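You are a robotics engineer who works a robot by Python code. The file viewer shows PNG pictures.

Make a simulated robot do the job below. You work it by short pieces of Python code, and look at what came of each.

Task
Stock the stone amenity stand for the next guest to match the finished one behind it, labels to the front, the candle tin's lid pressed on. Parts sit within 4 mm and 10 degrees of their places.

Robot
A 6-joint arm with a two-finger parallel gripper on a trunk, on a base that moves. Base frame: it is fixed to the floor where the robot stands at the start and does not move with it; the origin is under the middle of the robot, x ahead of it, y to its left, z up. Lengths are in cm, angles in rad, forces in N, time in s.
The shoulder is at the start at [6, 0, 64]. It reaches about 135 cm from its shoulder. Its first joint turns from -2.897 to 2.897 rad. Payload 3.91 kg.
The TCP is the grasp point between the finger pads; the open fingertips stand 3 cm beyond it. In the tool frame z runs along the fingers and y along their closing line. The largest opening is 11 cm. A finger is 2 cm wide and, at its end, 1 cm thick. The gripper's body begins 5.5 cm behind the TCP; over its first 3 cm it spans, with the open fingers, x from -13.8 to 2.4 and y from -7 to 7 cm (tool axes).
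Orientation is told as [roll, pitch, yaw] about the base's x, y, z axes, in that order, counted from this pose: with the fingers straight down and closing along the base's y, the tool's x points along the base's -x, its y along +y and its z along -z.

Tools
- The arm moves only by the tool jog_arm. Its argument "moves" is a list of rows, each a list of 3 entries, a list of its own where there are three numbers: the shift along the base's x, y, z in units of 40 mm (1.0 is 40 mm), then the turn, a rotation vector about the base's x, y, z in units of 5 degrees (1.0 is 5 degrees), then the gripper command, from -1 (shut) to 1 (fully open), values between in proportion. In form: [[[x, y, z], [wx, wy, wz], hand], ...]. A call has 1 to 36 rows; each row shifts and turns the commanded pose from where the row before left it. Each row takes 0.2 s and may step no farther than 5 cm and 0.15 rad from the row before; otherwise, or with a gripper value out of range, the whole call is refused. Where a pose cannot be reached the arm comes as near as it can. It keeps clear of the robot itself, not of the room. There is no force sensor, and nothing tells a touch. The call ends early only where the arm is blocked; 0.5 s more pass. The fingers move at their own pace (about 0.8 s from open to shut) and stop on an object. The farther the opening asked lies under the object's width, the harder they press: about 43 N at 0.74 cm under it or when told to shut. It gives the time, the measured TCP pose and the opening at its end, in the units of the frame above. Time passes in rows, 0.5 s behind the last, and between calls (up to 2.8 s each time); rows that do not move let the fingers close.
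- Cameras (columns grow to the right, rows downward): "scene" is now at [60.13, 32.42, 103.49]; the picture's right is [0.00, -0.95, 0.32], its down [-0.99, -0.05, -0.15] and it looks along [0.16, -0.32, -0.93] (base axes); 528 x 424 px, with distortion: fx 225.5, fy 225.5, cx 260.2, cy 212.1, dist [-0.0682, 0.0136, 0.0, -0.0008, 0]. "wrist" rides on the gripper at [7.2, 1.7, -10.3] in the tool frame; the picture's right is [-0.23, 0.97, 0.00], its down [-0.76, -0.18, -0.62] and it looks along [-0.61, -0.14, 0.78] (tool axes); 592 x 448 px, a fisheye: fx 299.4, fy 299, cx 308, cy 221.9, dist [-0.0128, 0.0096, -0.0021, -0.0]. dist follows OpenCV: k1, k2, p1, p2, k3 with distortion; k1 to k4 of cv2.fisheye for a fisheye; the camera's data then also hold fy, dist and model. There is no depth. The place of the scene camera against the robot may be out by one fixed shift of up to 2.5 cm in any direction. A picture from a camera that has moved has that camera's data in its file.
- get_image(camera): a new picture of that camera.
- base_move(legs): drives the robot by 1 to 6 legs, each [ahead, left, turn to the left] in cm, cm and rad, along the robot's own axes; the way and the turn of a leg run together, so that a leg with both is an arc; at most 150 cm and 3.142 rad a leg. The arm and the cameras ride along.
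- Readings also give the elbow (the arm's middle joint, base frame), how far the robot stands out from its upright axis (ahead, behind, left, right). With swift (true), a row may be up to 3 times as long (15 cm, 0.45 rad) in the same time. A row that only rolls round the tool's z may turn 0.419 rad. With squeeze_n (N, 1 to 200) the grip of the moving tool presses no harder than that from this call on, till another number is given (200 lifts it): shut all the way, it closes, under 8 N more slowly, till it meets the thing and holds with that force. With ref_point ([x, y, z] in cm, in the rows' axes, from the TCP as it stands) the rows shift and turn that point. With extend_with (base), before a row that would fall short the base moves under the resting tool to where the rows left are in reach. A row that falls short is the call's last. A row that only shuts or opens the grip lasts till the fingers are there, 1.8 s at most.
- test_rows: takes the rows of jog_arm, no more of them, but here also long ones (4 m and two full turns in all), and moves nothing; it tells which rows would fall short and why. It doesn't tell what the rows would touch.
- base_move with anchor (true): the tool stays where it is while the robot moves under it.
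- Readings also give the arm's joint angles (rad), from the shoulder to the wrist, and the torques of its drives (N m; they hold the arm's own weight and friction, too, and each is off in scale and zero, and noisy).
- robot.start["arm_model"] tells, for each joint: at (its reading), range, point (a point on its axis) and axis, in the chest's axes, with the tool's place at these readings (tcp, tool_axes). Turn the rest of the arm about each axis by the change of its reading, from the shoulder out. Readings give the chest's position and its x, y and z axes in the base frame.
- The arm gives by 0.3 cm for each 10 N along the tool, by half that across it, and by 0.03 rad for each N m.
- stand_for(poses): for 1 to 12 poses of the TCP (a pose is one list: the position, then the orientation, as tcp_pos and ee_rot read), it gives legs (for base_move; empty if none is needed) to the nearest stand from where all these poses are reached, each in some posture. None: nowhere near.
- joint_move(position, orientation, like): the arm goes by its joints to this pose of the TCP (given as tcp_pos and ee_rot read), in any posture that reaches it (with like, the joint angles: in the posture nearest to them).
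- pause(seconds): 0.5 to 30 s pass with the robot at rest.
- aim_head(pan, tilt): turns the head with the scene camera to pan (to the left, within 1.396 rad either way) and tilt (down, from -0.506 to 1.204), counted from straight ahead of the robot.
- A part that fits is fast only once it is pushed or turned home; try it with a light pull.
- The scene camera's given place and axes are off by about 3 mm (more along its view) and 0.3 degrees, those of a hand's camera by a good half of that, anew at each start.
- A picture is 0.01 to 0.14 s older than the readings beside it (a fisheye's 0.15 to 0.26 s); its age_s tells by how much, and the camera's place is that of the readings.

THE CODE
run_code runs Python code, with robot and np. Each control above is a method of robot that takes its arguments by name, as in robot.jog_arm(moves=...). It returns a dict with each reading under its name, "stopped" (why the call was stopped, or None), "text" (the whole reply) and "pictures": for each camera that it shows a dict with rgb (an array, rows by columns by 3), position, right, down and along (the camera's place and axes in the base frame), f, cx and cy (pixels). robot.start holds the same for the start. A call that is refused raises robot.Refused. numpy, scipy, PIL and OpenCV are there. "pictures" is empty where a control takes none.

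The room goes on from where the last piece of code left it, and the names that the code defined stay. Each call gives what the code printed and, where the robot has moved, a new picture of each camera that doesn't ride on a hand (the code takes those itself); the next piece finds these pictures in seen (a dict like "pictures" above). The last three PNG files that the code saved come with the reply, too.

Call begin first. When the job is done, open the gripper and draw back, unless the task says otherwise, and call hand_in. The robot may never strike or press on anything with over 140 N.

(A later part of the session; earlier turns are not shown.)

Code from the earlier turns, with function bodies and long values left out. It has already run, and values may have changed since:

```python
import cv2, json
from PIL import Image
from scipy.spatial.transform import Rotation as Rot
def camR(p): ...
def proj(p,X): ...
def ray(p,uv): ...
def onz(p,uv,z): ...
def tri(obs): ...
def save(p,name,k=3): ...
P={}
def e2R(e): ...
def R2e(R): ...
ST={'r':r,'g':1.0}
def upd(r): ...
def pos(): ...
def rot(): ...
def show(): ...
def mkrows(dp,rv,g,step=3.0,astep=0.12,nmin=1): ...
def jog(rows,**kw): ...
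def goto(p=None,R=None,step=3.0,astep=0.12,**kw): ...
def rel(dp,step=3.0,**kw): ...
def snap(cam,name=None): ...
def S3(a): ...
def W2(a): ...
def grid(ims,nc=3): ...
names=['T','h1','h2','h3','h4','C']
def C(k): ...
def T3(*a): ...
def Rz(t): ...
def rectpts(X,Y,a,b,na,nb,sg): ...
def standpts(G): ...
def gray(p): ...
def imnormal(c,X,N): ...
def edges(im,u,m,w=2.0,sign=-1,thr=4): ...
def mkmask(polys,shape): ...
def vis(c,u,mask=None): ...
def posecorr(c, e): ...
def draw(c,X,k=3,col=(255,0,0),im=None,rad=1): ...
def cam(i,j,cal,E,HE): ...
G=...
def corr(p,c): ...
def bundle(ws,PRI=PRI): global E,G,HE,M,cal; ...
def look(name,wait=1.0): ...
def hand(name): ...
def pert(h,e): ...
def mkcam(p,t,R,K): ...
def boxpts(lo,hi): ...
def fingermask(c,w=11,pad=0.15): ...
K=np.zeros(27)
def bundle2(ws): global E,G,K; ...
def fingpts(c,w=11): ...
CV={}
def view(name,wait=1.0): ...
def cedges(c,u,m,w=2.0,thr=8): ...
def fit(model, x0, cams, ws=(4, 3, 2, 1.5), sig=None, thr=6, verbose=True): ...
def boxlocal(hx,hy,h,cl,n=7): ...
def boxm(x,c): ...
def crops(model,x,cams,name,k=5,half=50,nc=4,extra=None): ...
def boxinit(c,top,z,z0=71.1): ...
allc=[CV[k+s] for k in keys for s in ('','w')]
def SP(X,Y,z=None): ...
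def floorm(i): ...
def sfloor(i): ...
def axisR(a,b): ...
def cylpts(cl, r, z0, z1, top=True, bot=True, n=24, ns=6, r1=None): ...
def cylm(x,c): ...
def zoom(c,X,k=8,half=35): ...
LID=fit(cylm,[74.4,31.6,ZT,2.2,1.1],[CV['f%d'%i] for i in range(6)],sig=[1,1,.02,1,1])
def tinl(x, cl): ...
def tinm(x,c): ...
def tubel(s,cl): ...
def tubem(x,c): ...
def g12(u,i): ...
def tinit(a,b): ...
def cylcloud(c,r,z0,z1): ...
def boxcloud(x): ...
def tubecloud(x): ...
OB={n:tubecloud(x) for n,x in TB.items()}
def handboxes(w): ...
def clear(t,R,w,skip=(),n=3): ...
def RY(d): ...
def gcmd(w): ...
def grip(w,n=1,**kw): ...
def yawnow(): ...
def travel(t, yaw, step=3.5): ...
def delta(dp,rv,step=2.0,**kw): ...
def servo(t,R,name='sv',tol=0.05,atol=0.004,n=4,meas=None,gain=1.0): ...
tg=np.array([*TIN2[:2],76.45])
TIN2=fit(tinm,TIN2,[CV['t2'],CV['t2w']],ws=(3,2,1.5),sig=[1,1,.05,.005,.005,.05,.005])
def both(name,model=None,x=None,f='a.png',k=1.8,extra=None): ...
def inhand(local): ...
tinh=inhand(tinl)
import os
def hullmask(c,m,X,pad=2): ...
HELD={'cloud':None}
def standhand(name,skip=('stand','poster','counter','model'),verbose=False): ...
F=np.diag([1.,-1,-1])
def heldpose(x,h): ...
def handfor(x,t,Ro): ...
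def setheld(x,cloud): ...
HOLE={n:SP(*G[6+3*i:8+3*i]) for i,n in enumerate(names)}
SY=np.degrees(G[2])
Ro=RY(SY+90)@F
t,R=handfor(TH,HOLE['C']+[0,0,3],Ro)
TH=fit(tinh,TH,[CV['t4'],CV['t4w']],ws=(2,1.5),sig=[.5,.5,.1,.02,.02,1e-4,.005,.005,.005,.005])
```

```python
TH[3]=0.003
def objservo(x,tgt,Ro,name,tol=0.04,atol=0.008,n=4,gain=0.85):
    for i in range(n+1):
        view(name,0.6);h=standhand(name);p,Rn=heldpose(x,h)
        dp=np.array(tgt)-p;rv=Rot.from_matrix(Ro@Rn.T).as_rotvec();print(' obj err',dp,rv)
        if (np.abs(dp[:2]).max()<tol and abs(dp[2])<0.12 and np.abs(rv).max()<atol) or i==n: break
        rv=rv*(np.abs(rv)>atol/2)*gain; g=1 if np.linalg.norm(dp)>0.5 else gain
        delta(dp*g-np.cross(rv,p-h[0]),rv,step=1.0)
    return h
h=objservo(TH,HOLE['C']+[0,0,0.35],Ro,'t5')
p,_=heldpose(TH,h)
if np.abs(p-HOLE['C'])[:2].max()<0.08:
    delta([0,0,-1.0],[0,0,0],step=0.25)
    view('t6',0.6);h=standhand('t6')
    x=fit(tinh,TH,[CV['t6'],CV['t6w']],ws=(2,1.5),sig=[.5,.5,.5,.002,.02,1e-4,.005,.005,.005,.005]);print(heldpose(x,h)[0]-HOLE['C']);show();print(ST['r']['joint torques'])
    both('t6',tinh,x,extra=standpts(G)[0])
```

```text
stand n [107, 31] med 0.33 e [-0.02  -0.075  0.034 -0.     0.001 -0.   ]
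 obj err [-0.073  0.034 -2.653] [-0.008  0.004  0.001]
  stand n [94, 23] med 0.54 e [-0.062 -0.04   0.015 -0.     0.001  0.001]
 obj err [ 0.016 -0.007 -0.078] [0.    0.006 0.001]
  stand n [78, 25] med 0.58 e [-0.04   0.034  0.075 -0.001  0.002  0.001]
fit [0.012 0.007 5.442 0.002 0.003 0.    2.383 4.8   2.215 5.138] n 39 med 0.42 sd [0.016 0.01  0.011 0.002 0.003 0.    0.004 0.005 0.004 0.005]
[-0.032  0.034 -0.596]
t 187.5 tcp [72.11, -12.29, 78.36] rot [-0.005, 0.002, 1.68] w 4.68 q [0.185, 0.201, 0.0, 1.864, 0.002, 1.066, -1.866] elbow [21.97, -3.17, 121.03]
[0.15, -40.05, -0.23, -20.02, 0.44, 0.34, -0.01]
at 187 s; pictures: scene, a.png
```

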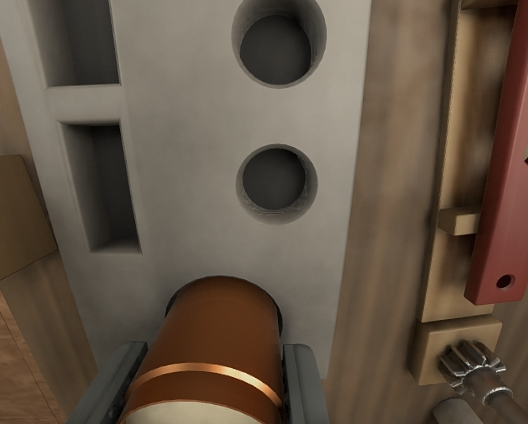

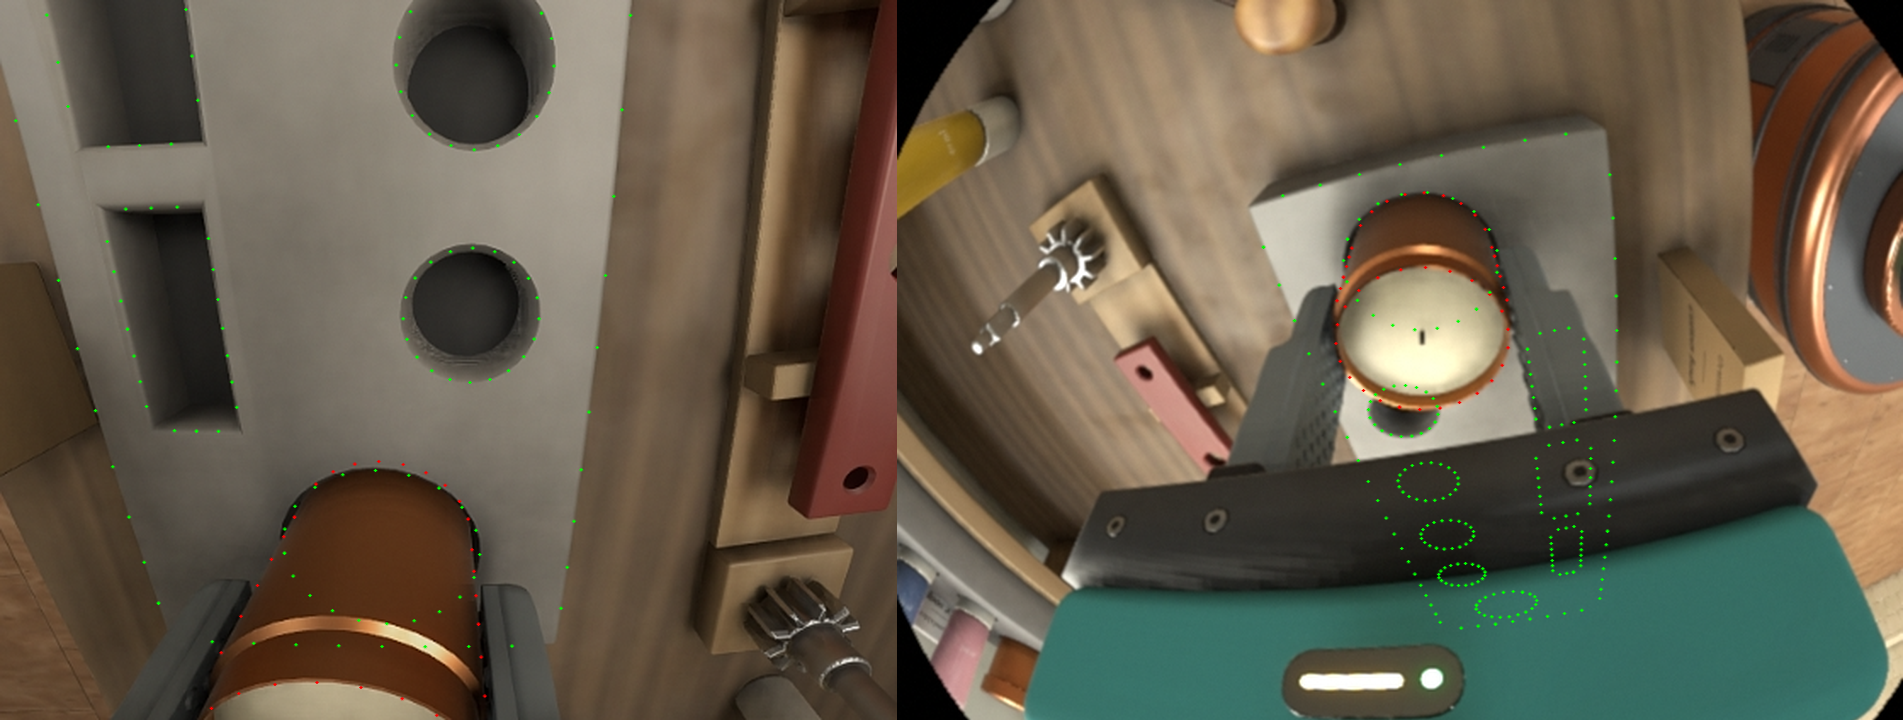

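```python
def tq(n=3):
    o=[]
    for i in range(n): o.append(upd(robot.pause(seconds=0.5))['joint torques'])
    return np.mean(o,0)
for dz in (-0.7,-0.25,-0.2,-0.15):
    delta([0,0,dz],[0,0,0],step=0.2);T_=tq(2);view('t7',0);h=standhand('t7');print(dz,heldpose(TH,h)[0]-HOLE['C'],T_)
both('t7',tinh,TH,extra=standpts(G)[0])
```

```text
stand n [63, 22] med 0.49 e [-0.002  0.02   0.021 -0.001  0.001  0.001]
-0.7 [ 0.003  0.046 -1.401] [ -1.015 -39.085  -0.085 -20.5     0.995  -0.325   0.035]
  stand n [63, 23] med 0.59 e [-0.019  0.015  0.025 -0.001  0.001  0.001]
-0.25 [-0.017  0.04  -1.399] [ -0.7   -36.56    0.035 -17.92    0.825   0.185  -0.02 ]
  stand n [61, 23] med 0.46 e [-0.016  0.019  0.028 -0.001  0.001  0.001]
-0.2 [-0.018  0.043 -1.407] [  0.865 -33.195  -0.265 -15.86    0.2    -0.17   -0.085]
  stand n [61, 23] med 0.57 e [-0.021  0.014  0.024 -0.001  0.001  0.001]
-0.15 [-0.025  0.04  -1.411] [ -0.545 -31.46   -0.235 -14.655   0.635  -0.145  -0.02 ]
at 194 s; pictures: scene, a.png
```

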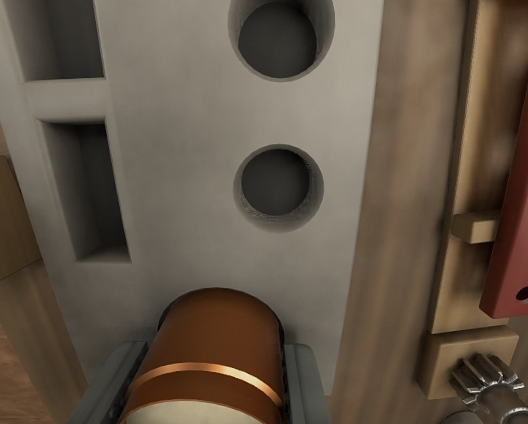

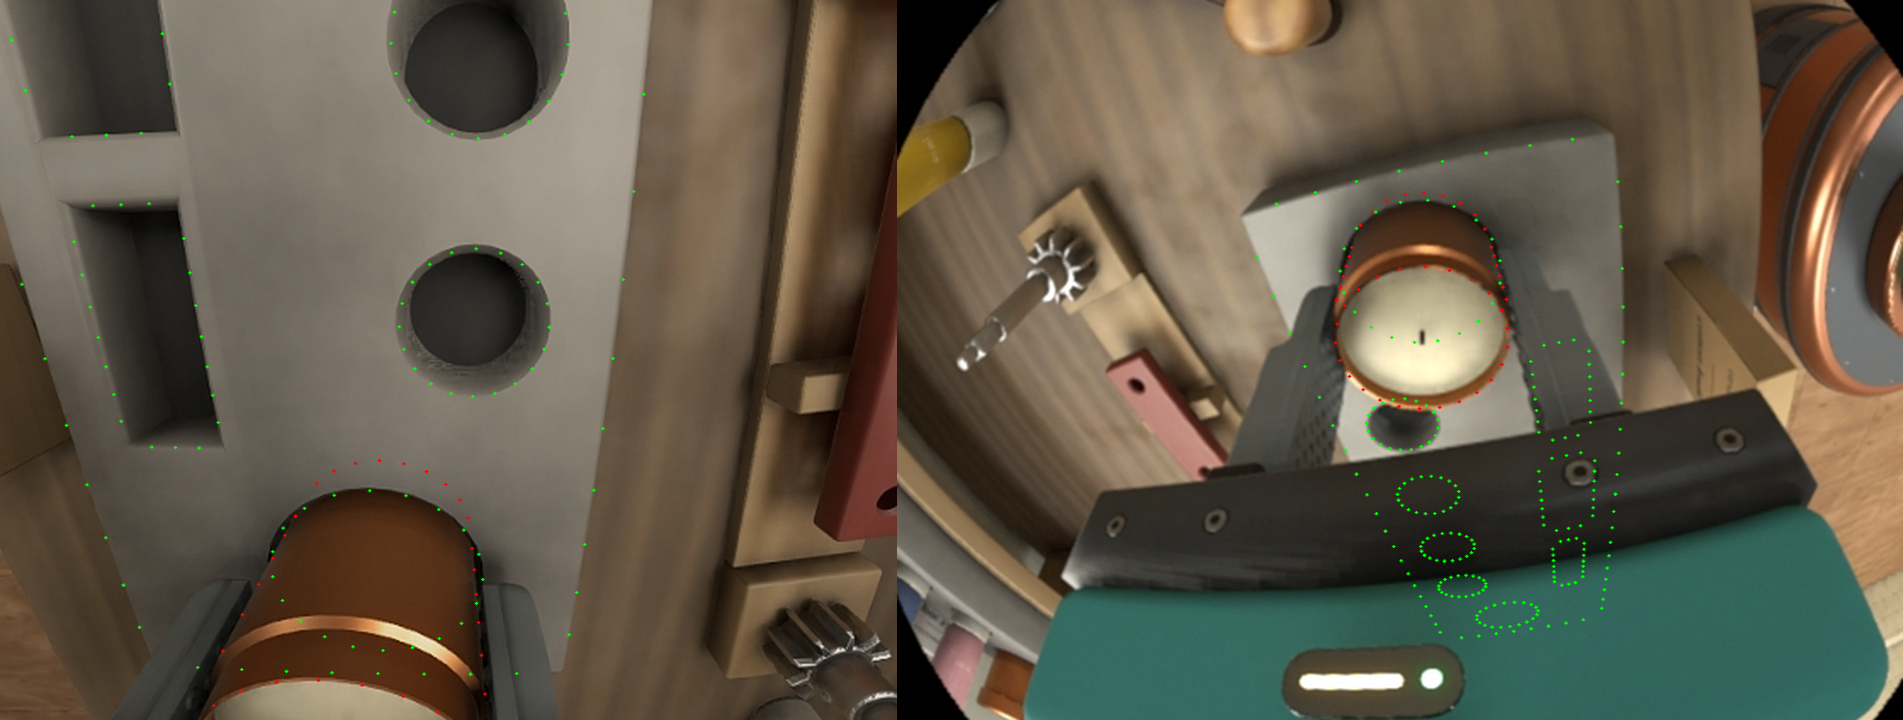

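```python
delta([0,0,0.5],[0,0,0],step=0.25);print(tq(1))
grip(5.2);grip(6.5);HELD['cloud']=None
delta([0,0,6],[0,0,0],step=1.5)
view('t8');OB['tin']=cylcloud(HOLE['C'],2.4,72.2,77.4);standhand('t8')
def topm(x,c):
    p,t,v=tinl([2.385,4.3,x[3],5.15],c['position']-x[:3]);v&=p[:,2]>1.8;return p+x[:3],t,v
TS=fit(topm,[*HOLE['C'][:2],G[3]-1.4,2.22],[CV['t8'],CV['t8w']],ws=(3,2,1.5));print(TS[:3]-HOLE['C'])
def floor2(i):
    X,Y,rr=G[6+3*i:9+3*i];cen=SP(X,Y)
    def m(x,c):
        t=np.linspace(0,2*np.pi,30,endpoint=False);p=cen+np.c_[x[1]*np.cos(t),x[1]*np.sin(t),0*t+x[0]-G[3]]
        d=c['position']-p;q=p+d*((G[3]-x[0])/d[:,2])[:,None]
        return p,np.c_[-np.sin(t),np.cos(t),0*t],np.linalg.norm((q-cen)[:,:2],axis=1)<rr-0.2
    return m
for i in range(6): fit(floor2(i),[72.1,G[8+3*i]-.08],allc,ws=(3,2,1.5))
both('t8',topm,TS)
```

```text
[  1.34 -40.23  -0.34 -20.68  -0.02  -0.08   0.04]
  stand n [104, 82] med 0.31 e [-0.052  0.06   0.027 -0.     0.002 -0.001]
fit [ 72.128 -12.382  72.153   2.22 ] n 59 med 0.4 sd [0.008 0.009 0.012 0.006]
[-0.022 -0.032 -1.424]
fit [72.086  1.954] n 240 med 0.14 sd [0.015 0.008]
fit [72.034  1.311] n 215 med 0.2 sd [0.023 0.009]
fit [71.936  1.353] n 201 med 0.34 sd [0.034 0.012]
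fit [71.989  1.329] n 273 med 0.24 sd [0.024 0.008]
fit [72.021  1.325] n 274 med 0.19 sd [0.024 0.009]
fit [72.072  2.452] n 320 med 0.16 sd [0.015 0.007]
at 200 s; pictures: scene, a.png
```

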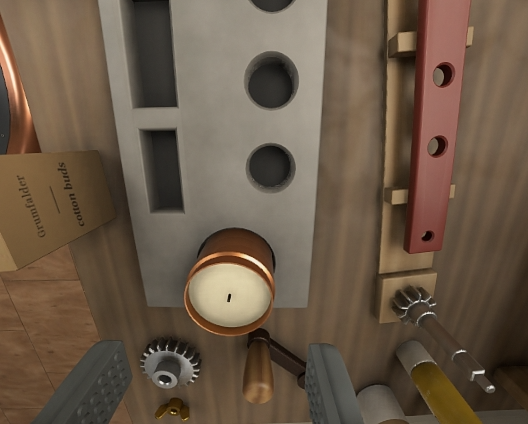

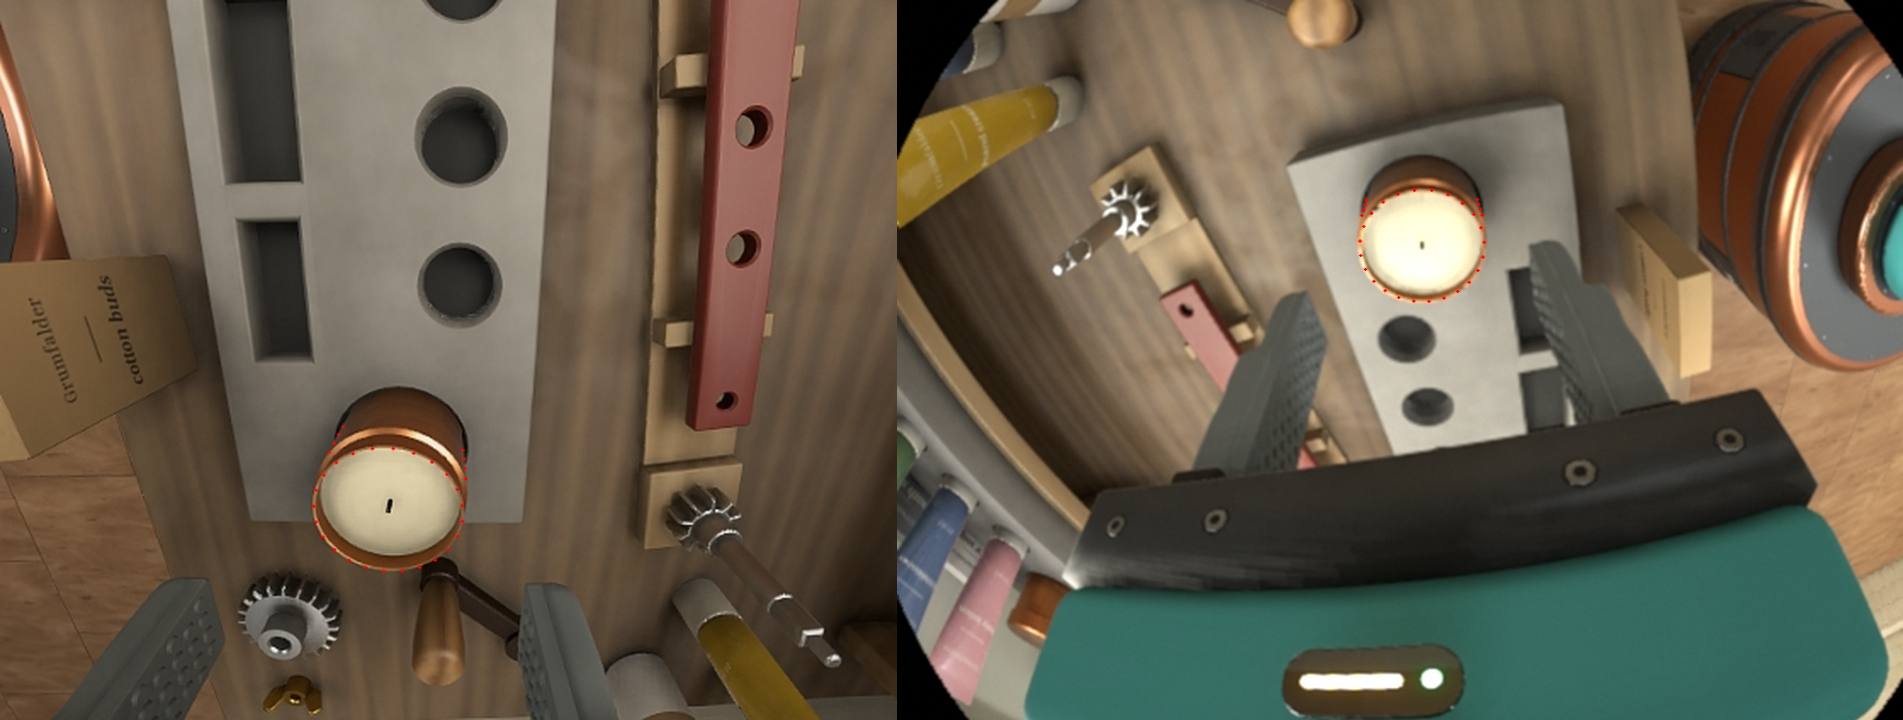

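```python
ZF=72.15
delta([0,0,9],[0,0,0]);travel([*LID[:2],93],160);show()
goto([*LID[:2],87],RY(160));view('l0')
def lidl(x,cl):
    # x: outer r, side height, top r, top height
    p1,t1,v1=cylpts(cl,x[0],0,x[1],top=False,n=28,ns=2)
    t=np.linspace(0,2*np.pi,28,endpoint=False);e=np.c_[np.cos(t),np.sin(t),0*t];tg=np.c_[-np.sin(t),np.cos(t),0*t]
    return np.vstack([p1,e*x[2]+[0,0,x[3]]]),np.vstack([t1,tg]),np.r_[v1,np.ones(28,bool)]
def lidm(x,c):
    p,t,v=lidl(x[3:],c['position']-x[:3]);return p+x[:3],t,v
goto([*LID[:2],80],RY(160));view('l1');show();print(clear(pos(),rot(),6.5,['lid']))
LD=fit(lidm,[*LID[:3],2.52,1.0,2.38,1.1],[CV['l0'],CV['l1'],CV['l1w'],CV['l0w']],ws=(3,2,1.5),sig=[1,1,.02,.2,.001,.2,.3])
crops(lidm,LD,[CV['l0'],CV['l1'],CV['l1w'],CV['l0w']],'a.png',k=6,half=70,nc=2)
```

```text
t 204.1 tcp [74.37, 31.5, 93.1] rot [-0.001, -0.001, 2.787] w 6.52 q [-0.433, 0.269, 0.0, 1.494, 0.002, 1.375, -2.356] elbow [24.23, 8.54, 119.82]
t 209.3 tcp [74.35, 31.84, 80.06] rot [-0.005, 0.006, 2.787] w 6.52 q [-0.436, 0.318, 0.0, 1.67, -0.002, 1.143, -2.349] elbow [26.91, 9.82, 119.03]
[(4.3, 'pink', 'palm'), (4.6, 'orange', 'palm'), (5.9, 'poster', 'cam')]
fit [74.384 31.778 71.051  2.349  1.     2.396  1.136] n 155 med 0.33 sd [0.006 0.005 0.02  0.008 0.001 0.005 0.024]
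at 209 s; pictures: scene, a.png
```

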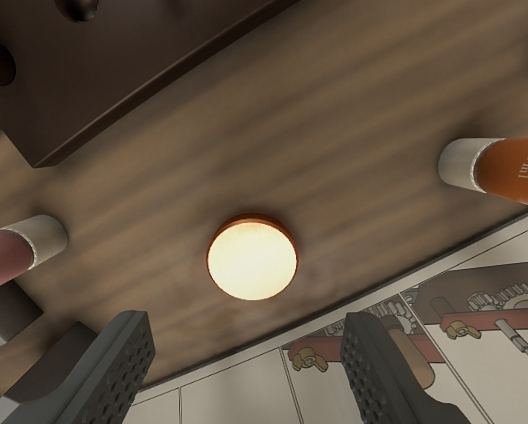

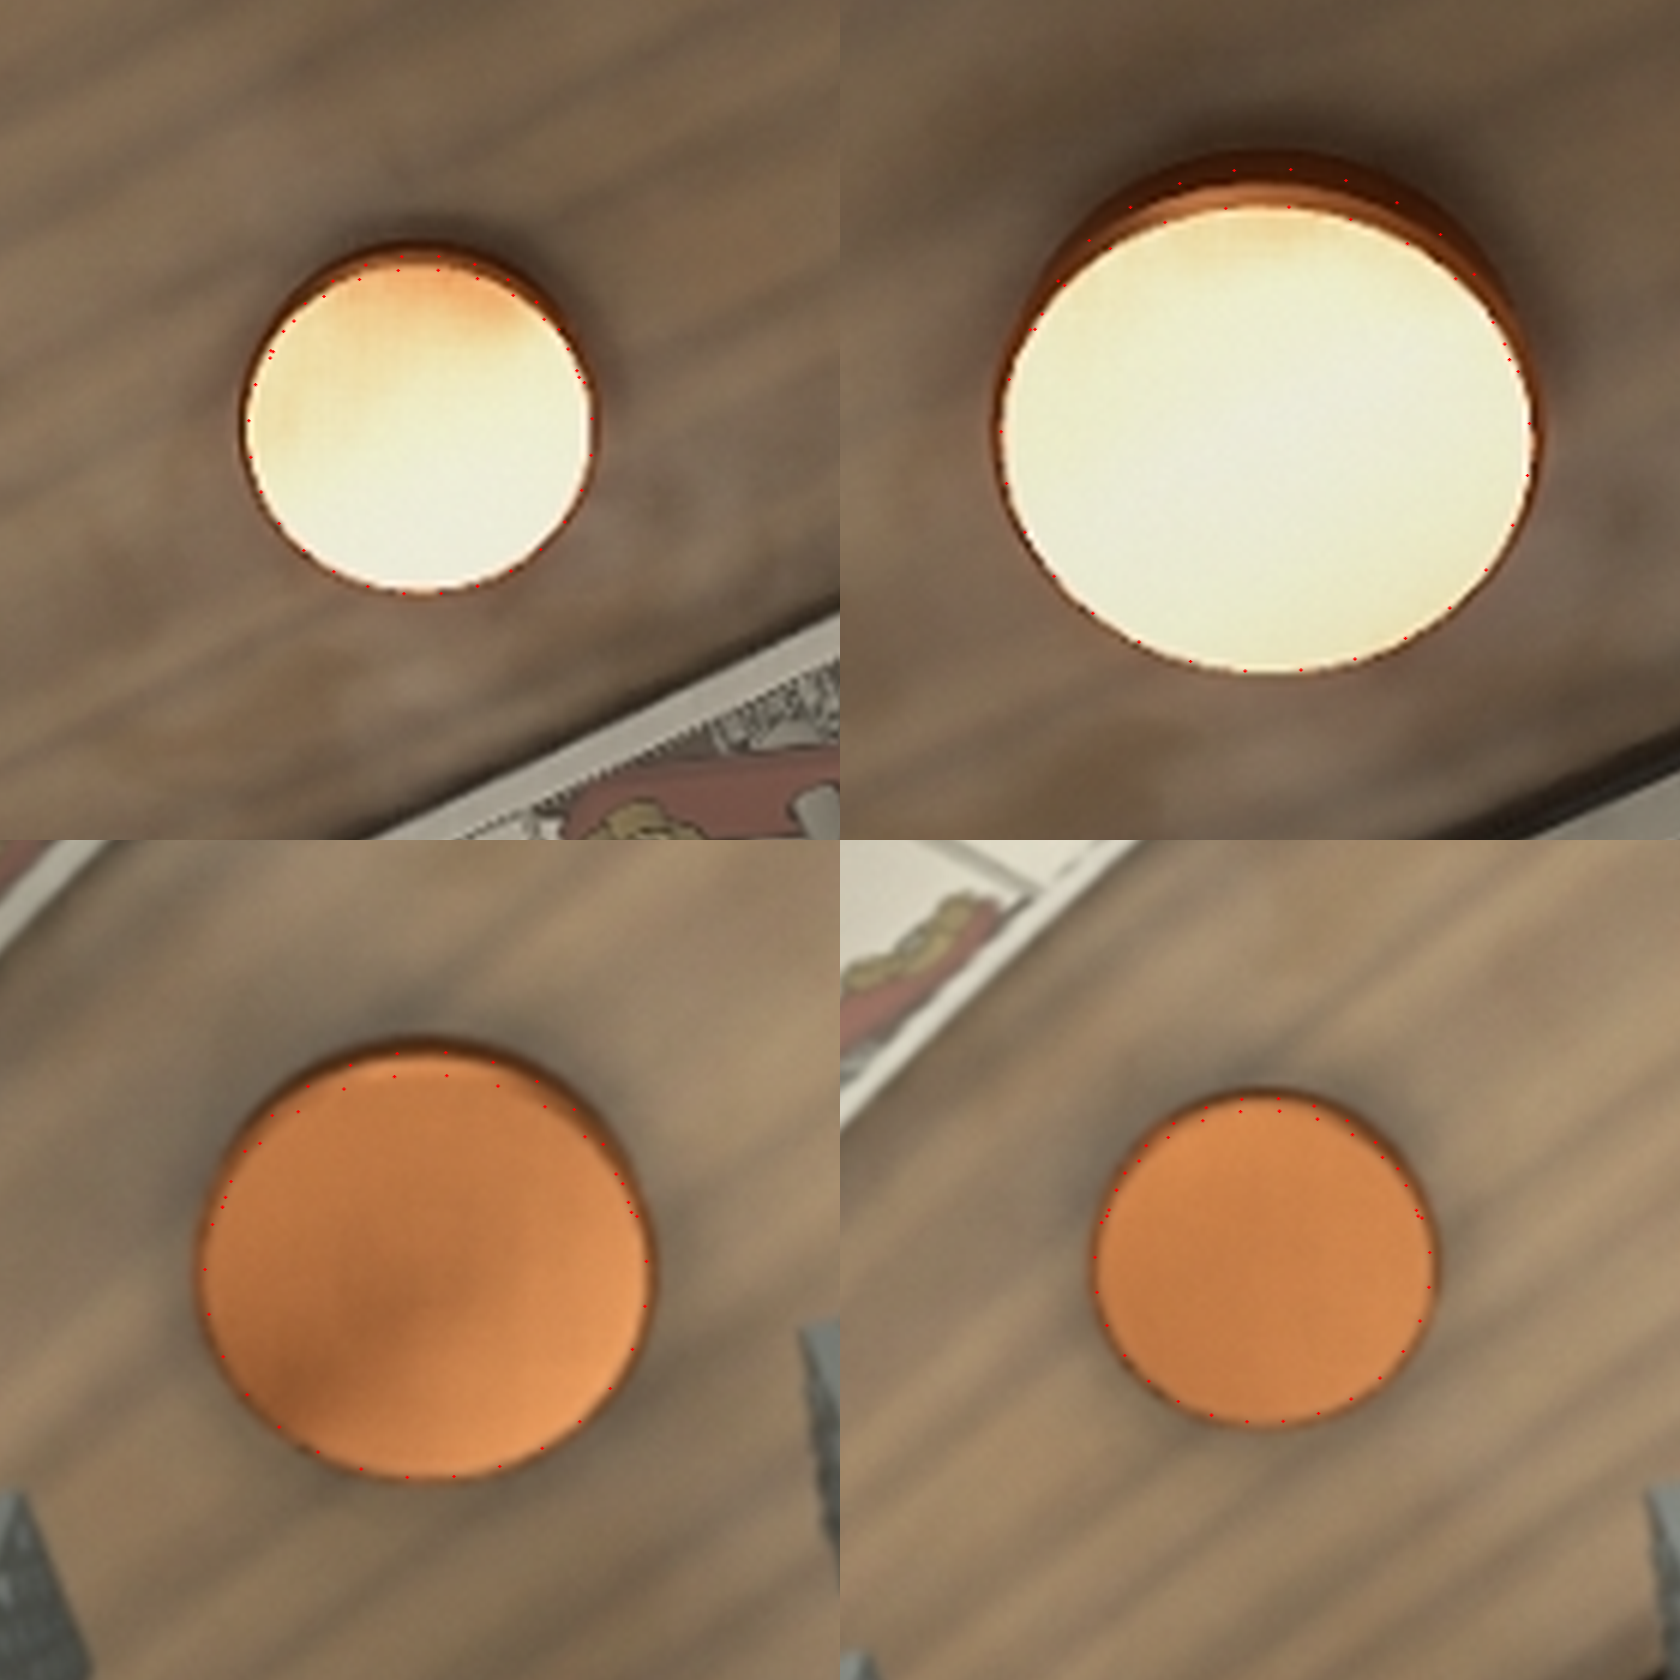

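```python
servo([*LD[:2],75.2],RY(160),'l2',n=2,tol=0.06,atol=0.004)
servo([*LD[:2],74.27],RY(160),'l2',n=2,tol=0.07,atol=0.004,gain=0.8);show();print(ST['r']['joint torques'])
LD2=fit(lidm,[*LD[:3],2.55,0.95,2.39,1.12],[CV['l2'],CV['l2w']],ws=(2.5,1.5),sig=[1,1,.05,.1,.001,.1,.1])
print((LD2[:3]-CV['l2']['tcp'])@CV['l2']['R'])
crops(lidm,LD2,[CV['l2'],CV['l2w']],'a.png',k=4,half=110,nc=2)
```

```text
err [ 0.02   0.011 -4.813] [-0.001  0.006  0.006]
 err [-0.071 -0.237 -0.164] [-0.004 -0.003 -0.003]
 err [-0.008  0.023  0.037] [ 0.008  0.001 -0.003]
 err [-0.008  0.023 -0.893] [ 0.008  0.001 -0.003]
 err [ 0.022  0.039 -0.16 ] [-0.003 -0.004  0.005]
 err [ 0.042 -0.026 -0.024] [ 0.001  0.005 -0.003]
t 215.6 tcp [74.42, 31.85, 74.23] rot [-0.002, 0.007, 2.796] w 6.52 q [-0.436, 0.354, 0.0, 1.728, -0.003, 1.052, -2.358] elbow [28.45, 10.5, 118.28]
[0.35, -47.84, 0.01, -19.61, 0.47, -0.18, 0.01]
fit [74.373 31.842 71.011  2.548  0.95   2.394  1.143] n 68 med 0.16 sd [0.005 0.004 0.035 0.012 0.001 0.003 0.035]
[ 0.    -0.044  3.283]
at 216 s; pictures: scene, a.png
```

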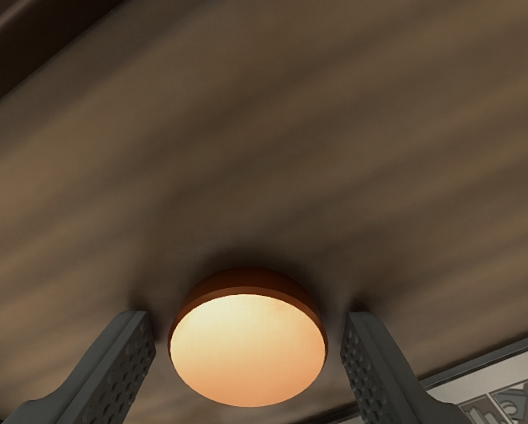

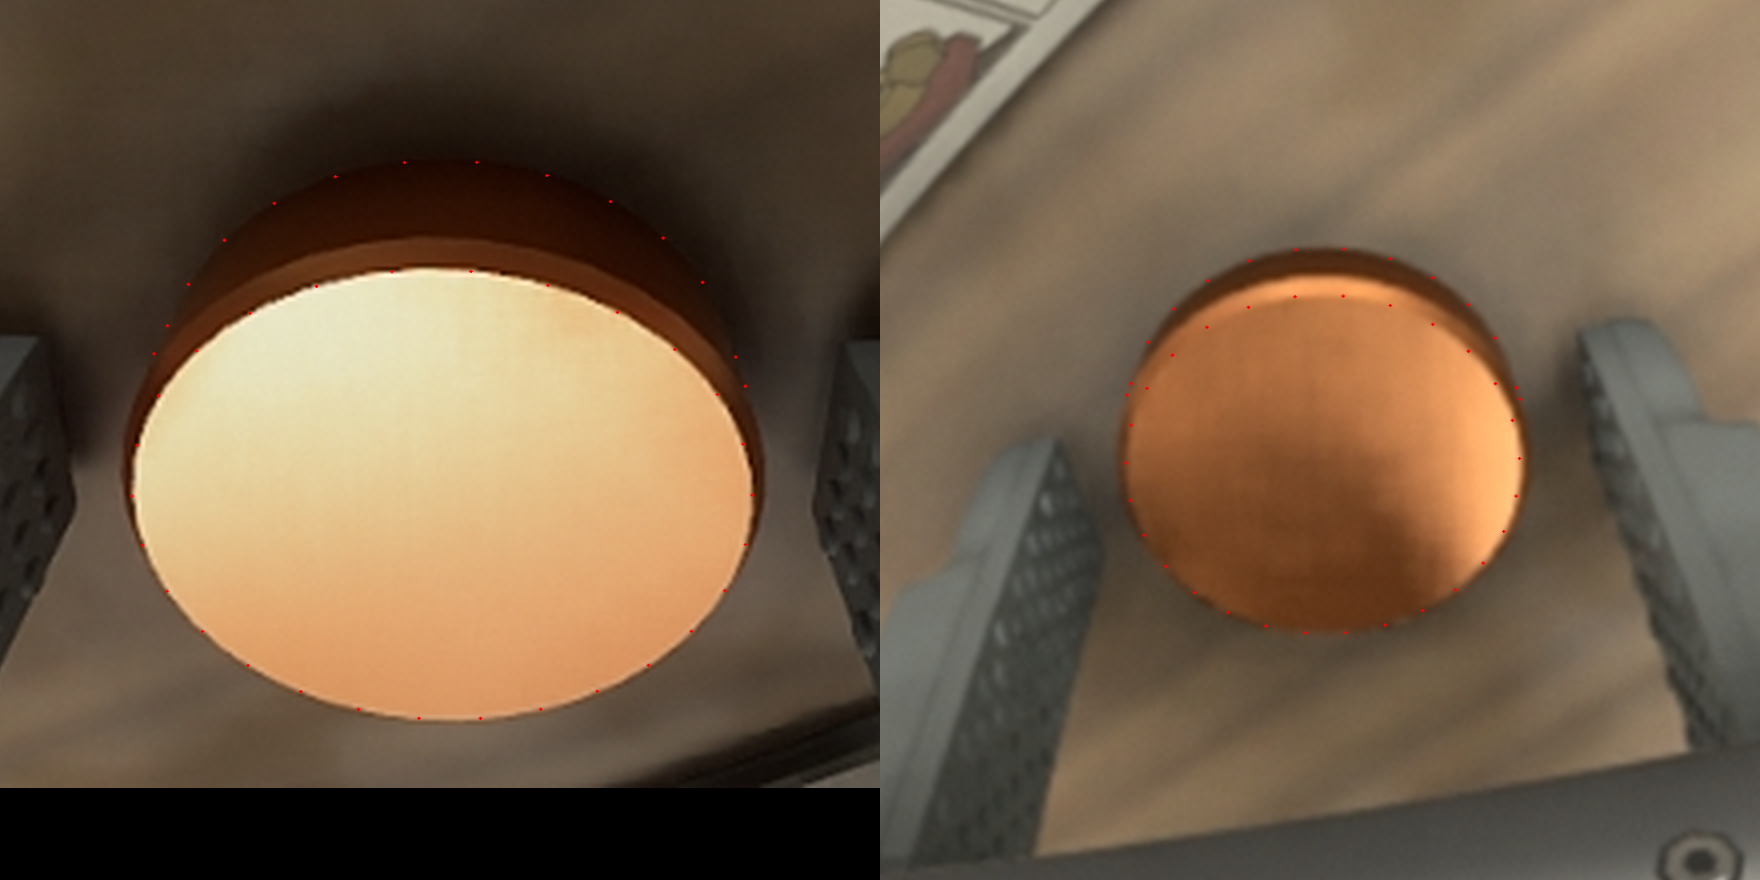

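```python
grip(0,squeeze_n=25);upd(robot.pause(seconds=0.8));show()
delta([0,0,1.0],[0,0,0],step=0.4);delta([0,0,15],[0,0,0]);show();OB.pop('lid')
view('l3');lidh=inhand(lidl)
LH=fit(lidh,np.r_[0,0,3.27,0,0,0,2.55,0.95,2.394,1.13],[CV['l3'],CV['l3w']],ws=(3,2,1.5),sig=[.5,.5,.2,.02,.02,1e-4,.05,.001,.01,.1])
crops(lidh,LH,[CV['l3'],CV['l3w']],'a.png',k=4,half=110,nc=2)
```

```text
t 217.1 tcp [74.24, 31.69, 74.18] rot [0.003, 0.002, 2.796] w 5.06 q [-0.436, 0.356, 0.0, 1.726, -0.005, 1.056, -2.356] elbow [28.58, 10.71, 117.73]
t 220.4 tcp [74.39, 31.72, 90.44] rot [0.003, 0.002, 2.796] w 5.06 q [-0.436, 0.278, 0.0, 1.531, -0.003, 1.33, -2.358] elbow [24.55, 8.78, 119.89]
fit [ 0.054  0.009  3.233  0.002 -0.005 -0.     2.538  0.95   2.398  1.197] n 62 med 0.17 sd [0.006 0.006 0.024 0.004 0.003 0.    0.009 0.001 0.004 0.024]
at 221 s; pictures: scene, a.png
```

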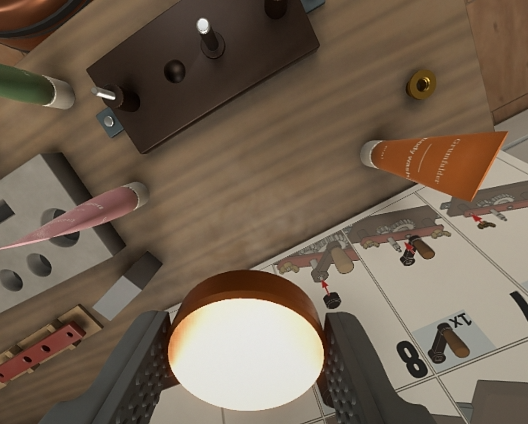

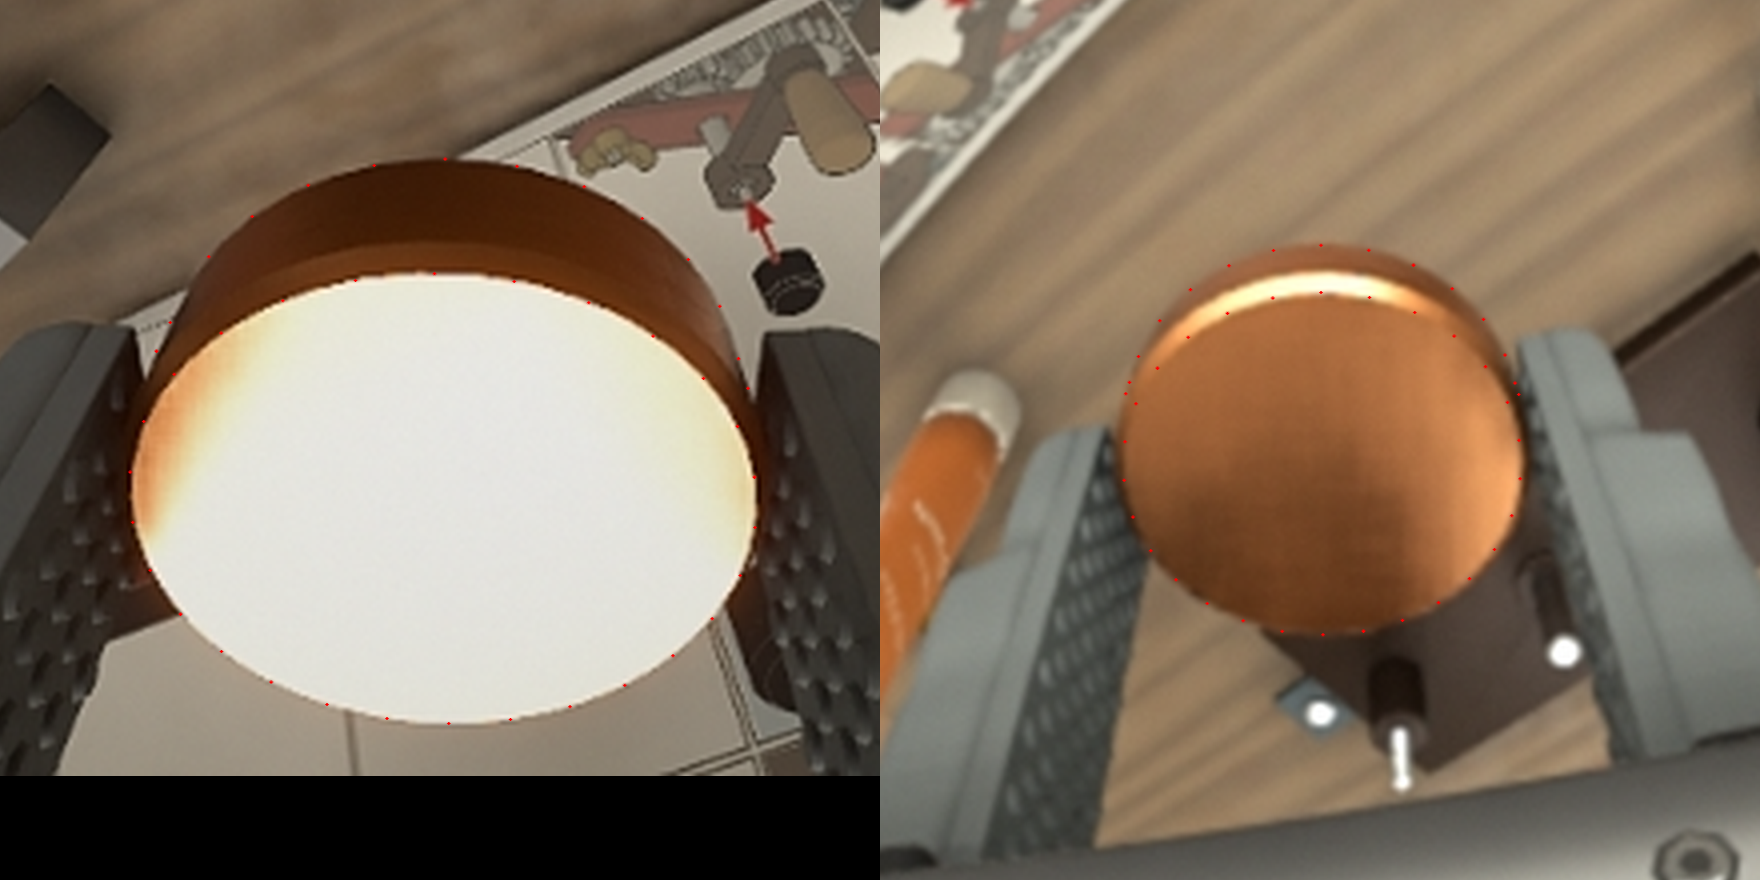

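```python
setheld(LH,cylcloud((0,0),2.55,0,1.2))
travel([*TS[:2],91],SY+90)
t,R=handfor(LH,[*TS[:2],77.3+3.5],Ro);goto(t,R)
view('l4');standhand('l4')
for s in ('','w'): hullmask(CV['l4'+s],CV['l4'+s]['mask'],HELD['cloud']@CV['l4']['R'].T+CV['l4']['tcp'],2)
TS2=fit(topm,TS,[CV['t8'],CV['t8w'],CV['l4'],CV['l4w']],ws=(2,1.5));print(TS2[:3]-HOLE['C'])
LH=fit(lidh,LH,[CV['l3'],CV['l3w']]+[dict(CV['l4'+s],mask=fingermask(CV['l4'+s],5.06)) for s in ('','w')],ws=(2,1.5),sig=[.5,.5,.2,.02,.02,1e-4,.05,.001,.01,.1])
h=objservo(LH,[*TS2[:2],77.3+0.35],Ro,'l5',tol=0.03,atol=0.006)
both('l5',topm,TS2,extra=lidh(LH,CV['l5'])[0])
```

```text
stand n [106, 45] med 0.31 e [-0.037 -0.041  0.001 -0.     0.001 -0.   ]
fit [ 72.122 -12.375  72.163   2.217] n 98 med 0.38 sd [0.006 0.007 0.011 0.005]
[-0.029 -0.025 -1.415]
fit [ 0.053  0.012  3.243  0.001 -0.007 -0.     2.534  0.95   2.401  1.208] n 113 med 0.19 sd [0.005 0.005 0.016 0.003 0.002 0.    0.007 0.001 0.004 0.016]
  stand n [107, 44] med 0.32 e [-0.038 -0.041 -0.001 -0.001  0.001 -0.   ]
 obj err [ 0.218  0.042 -3.155] [ 0.002 -0.006  0.002]
  stand n [95, 36] med 0.48 e [ 0.011 -0.013  0.085 -0.     0.002  0.001]
 obj err [ 0.111 -0.07   0.068] [0.001 0.001 0.   ]
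  stand n [90, 38] med 0.31 e [-0.037  0.027  0.071  0.     0.001  0.001]
 obj err [-0.052 -0.029  0.033] [ 0.001  0.002 -0.   ]
  stand n [97, 34] med 0.33 e [ 0.006 -0.028  0.04  -0.     0.002  0.   ]
 obj err [-0.034 -0.039 -0.023] [0.001 0.001 0.001]
  stand n [98, 34] med 0.38 e [ 0.007 -0.031  0.042 -0.     0.002  0.   ]
 obj err [-0.035 -0.036 -0.025] [0.001 0.001 0.001]
at 233 s; pictures: scene, a.png
```

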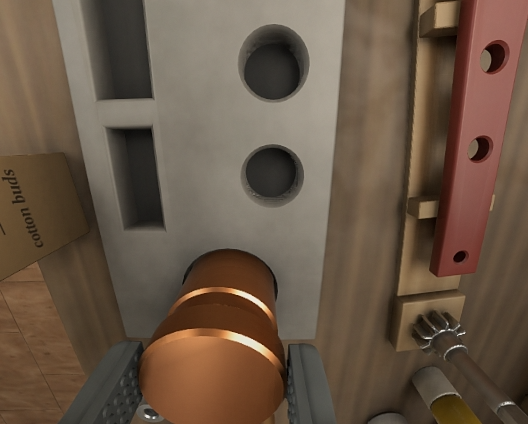

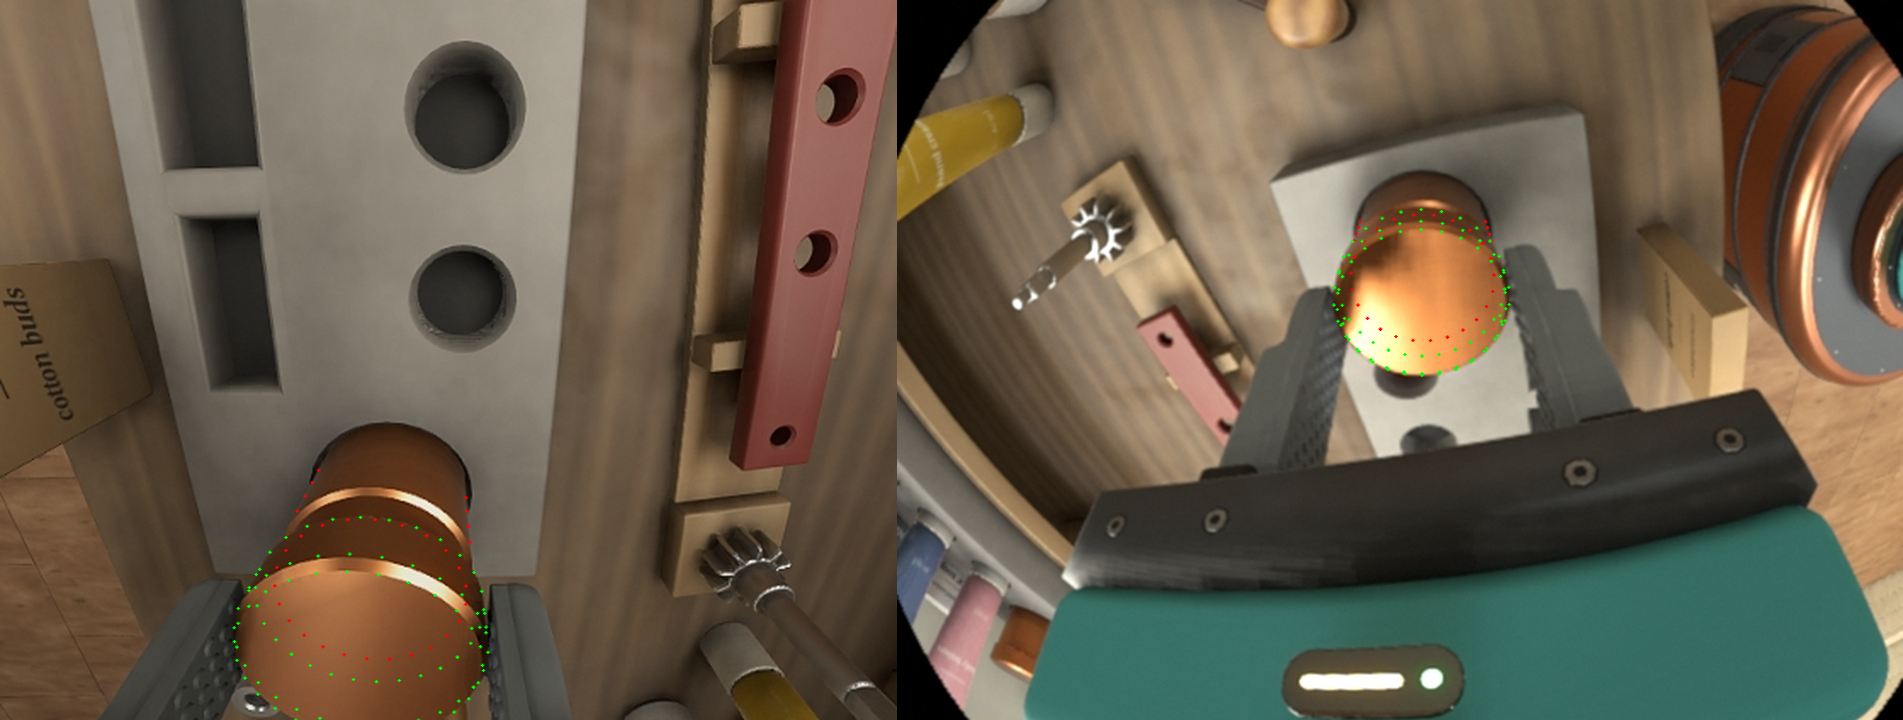

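```python
LSIG=[.3,.3,.3,.02,.05,1e-4,.001,.001,.001,.001]
def lidstep(dz,dxy=(0,0)):
    global LHn
    delta([dxy[0],dxy[1],dz],[0,0,0],step=0.15);T_=tq(2);view('l6',0);h=standhand('l6')
    LHn=fit(lidh,LH,[CV['l6'],CV['l6w']],ws=(3,1.5),sig=LSIG,verbose=False)
    p,Rn=heldpose(LHn,h);print(dz,'lid rel tin top',p-[*TS2[:2],77.3],'axis',Rn[:2,2],'inhand',LHn[:5],'tq',T_[[0,1,3,4,5]])
print(tq(2))
lidstep(-0.3,(-0.03,-0.03))
for i in range(5): lidstep(-0.22)
both('l6',lidh,LHn)
```

```text
[  0.555 -38.08   -0.335 -20.495   0.445  -0.155  -0.055]
  stand n [91, 35] med 0.42 e [-0.087 -0.001 -0.015 -0.     0.002  0.001]
-0.3 lid rel tin top [-0.016 -0.046  0.1  ] axis [-0.  0.] inhand [ 0.051  0.012  3.241 -0.    -0.009] tq [  0.425 -38.445 -20.38    0.42   -0.18 ]
  stand n [96, 32] med 0.44 e [-0.04  -0.035  0.054  0.     0.002  0.001]
-0.22 lid rel tin top [ 0.025 -0.031 -0.197] axis [-0.001 -0.003] inhand [ 0.042  0.016  3.244  0.    -0.011] tq [  0.565 -38.625 -20.485   0.3    -0.22 ]
  stand n [98, 33] med 0.45 e [-0.037 -0.054  0.087 -0.     0.002  0.001]
-0.22 lid rel tin top [-0.007 -0.035 -0.356] axis [-0.001 -0.002] inhand [ 0.047  0.015  3.243  0.    -0.01 ] tq [  0.63  -38.415 -20.325   0.315  -0.175]
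  stand n [95, 30] med 0.43 e [-0.014 -0.071  0.011 -0.     0.002  0.001]
-0.22 lid rel tin top [-0.044 -0.023 -0.525] axis [-0.002 -0.002] inhand [ 0.051  0.015  3.242  0.001 -0.009] tq [  0.65 -38.26 -20.09   0.17  -0.2 ]
  stand n [89, 37] med 0.57 e [ 0.05   0.04   0.088 -0.001  0.002  0.001]
-0.22 lid rel tin top [-0.068  0.011 -0.782] axis [-0.001 -0.003] inhand [ 0.045  0.015  3.243  0.001 -0.011] tq [  0.975 -37.79  -20.285   0.25   -0.055]
  stand n [90, 37] med 0.47 e [ 0.041  0.033  0.097 -0.     0.002  0.001]
-0.22 lid rel tin top [-0.079  0.02  -0.791] axis [-0.001 -0.005] inhand [ 0.046  0.016  3.242 -0.001 -0.014] tq [ -0.26  -34.65  -17.365   0.47    0.045]
at 244 s; pictures: scene, a.png
```

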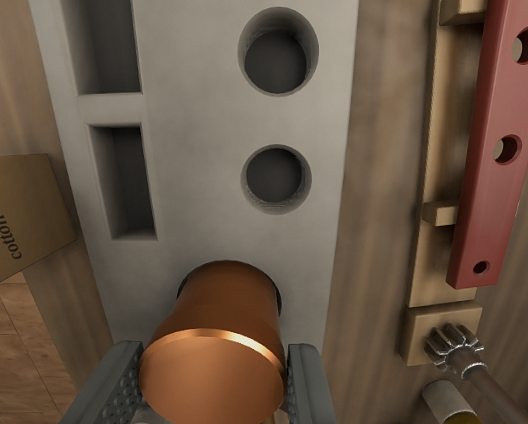

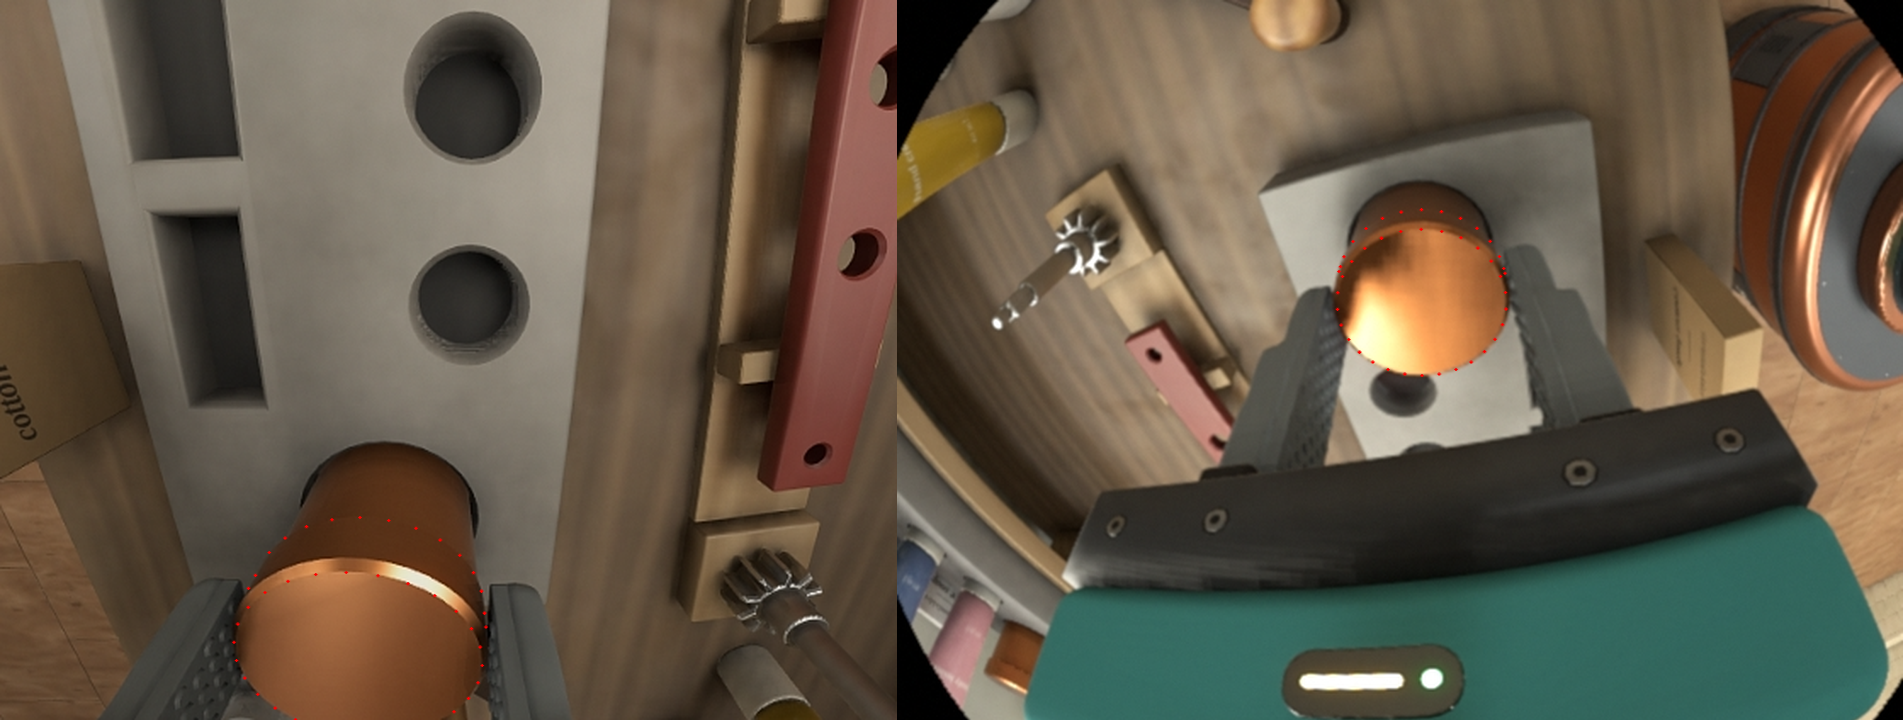

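```python
for i in range(4): lidstep(-0.2)
both('l6',lidh,LHn)
```

```text
stand n [92, 34] med 0.51 e [-0.001  0.017  0.068 -0.     0.002  0.   ]
-0.2 lid rel tin top [-0.049  0.042 -0.794] axis [ 0.003 -0.006] inhand [ 0.043  0.02   3.241 -0.001 -0.016] tq [ -0.48  -30.075 -15.935   0.81   -0.735]
  stand n [95, 31] med 0.46 e [-0.034 -0.03   0.094 -0.     0.002  0.001]
-0.2 lid rel tin top [-0.048  0.025 -0.796] axis [ 0.001 -0.008] inhand [ 0.042  0.019  3.236 -0.002 -0.017] tq [  0.685 -27.72  -12.795   0.235  -0.345]
  stand n [93, 31] med 0.49 e [-0.009 -0.071  0.081 -0.     0.002  0.001]
-0.2 lid rel tin top [-0.045  0.036 -0.799] axis [-0.002 -0.005] inhand [ 0.05   0.016  3.091 -0.001 -0.015] tq [ -0.38 -26.62 -11.99   0.64  -0.2 ]
  stand n [91, 33] med 0.58 e [-0.05  -0.069  0.051 -0.     0.002  0.   ]
-0.2 lid rel tin top [-0.034  0.086 -1.245] axis [-0.    -0.063] inhand [-0.016 -0.     3.293  0.005 -0.071] tq [  1.05  -26.62  -12.165   0.075  -0.37 ]
at 250 s; pictures: scene, a.png
```

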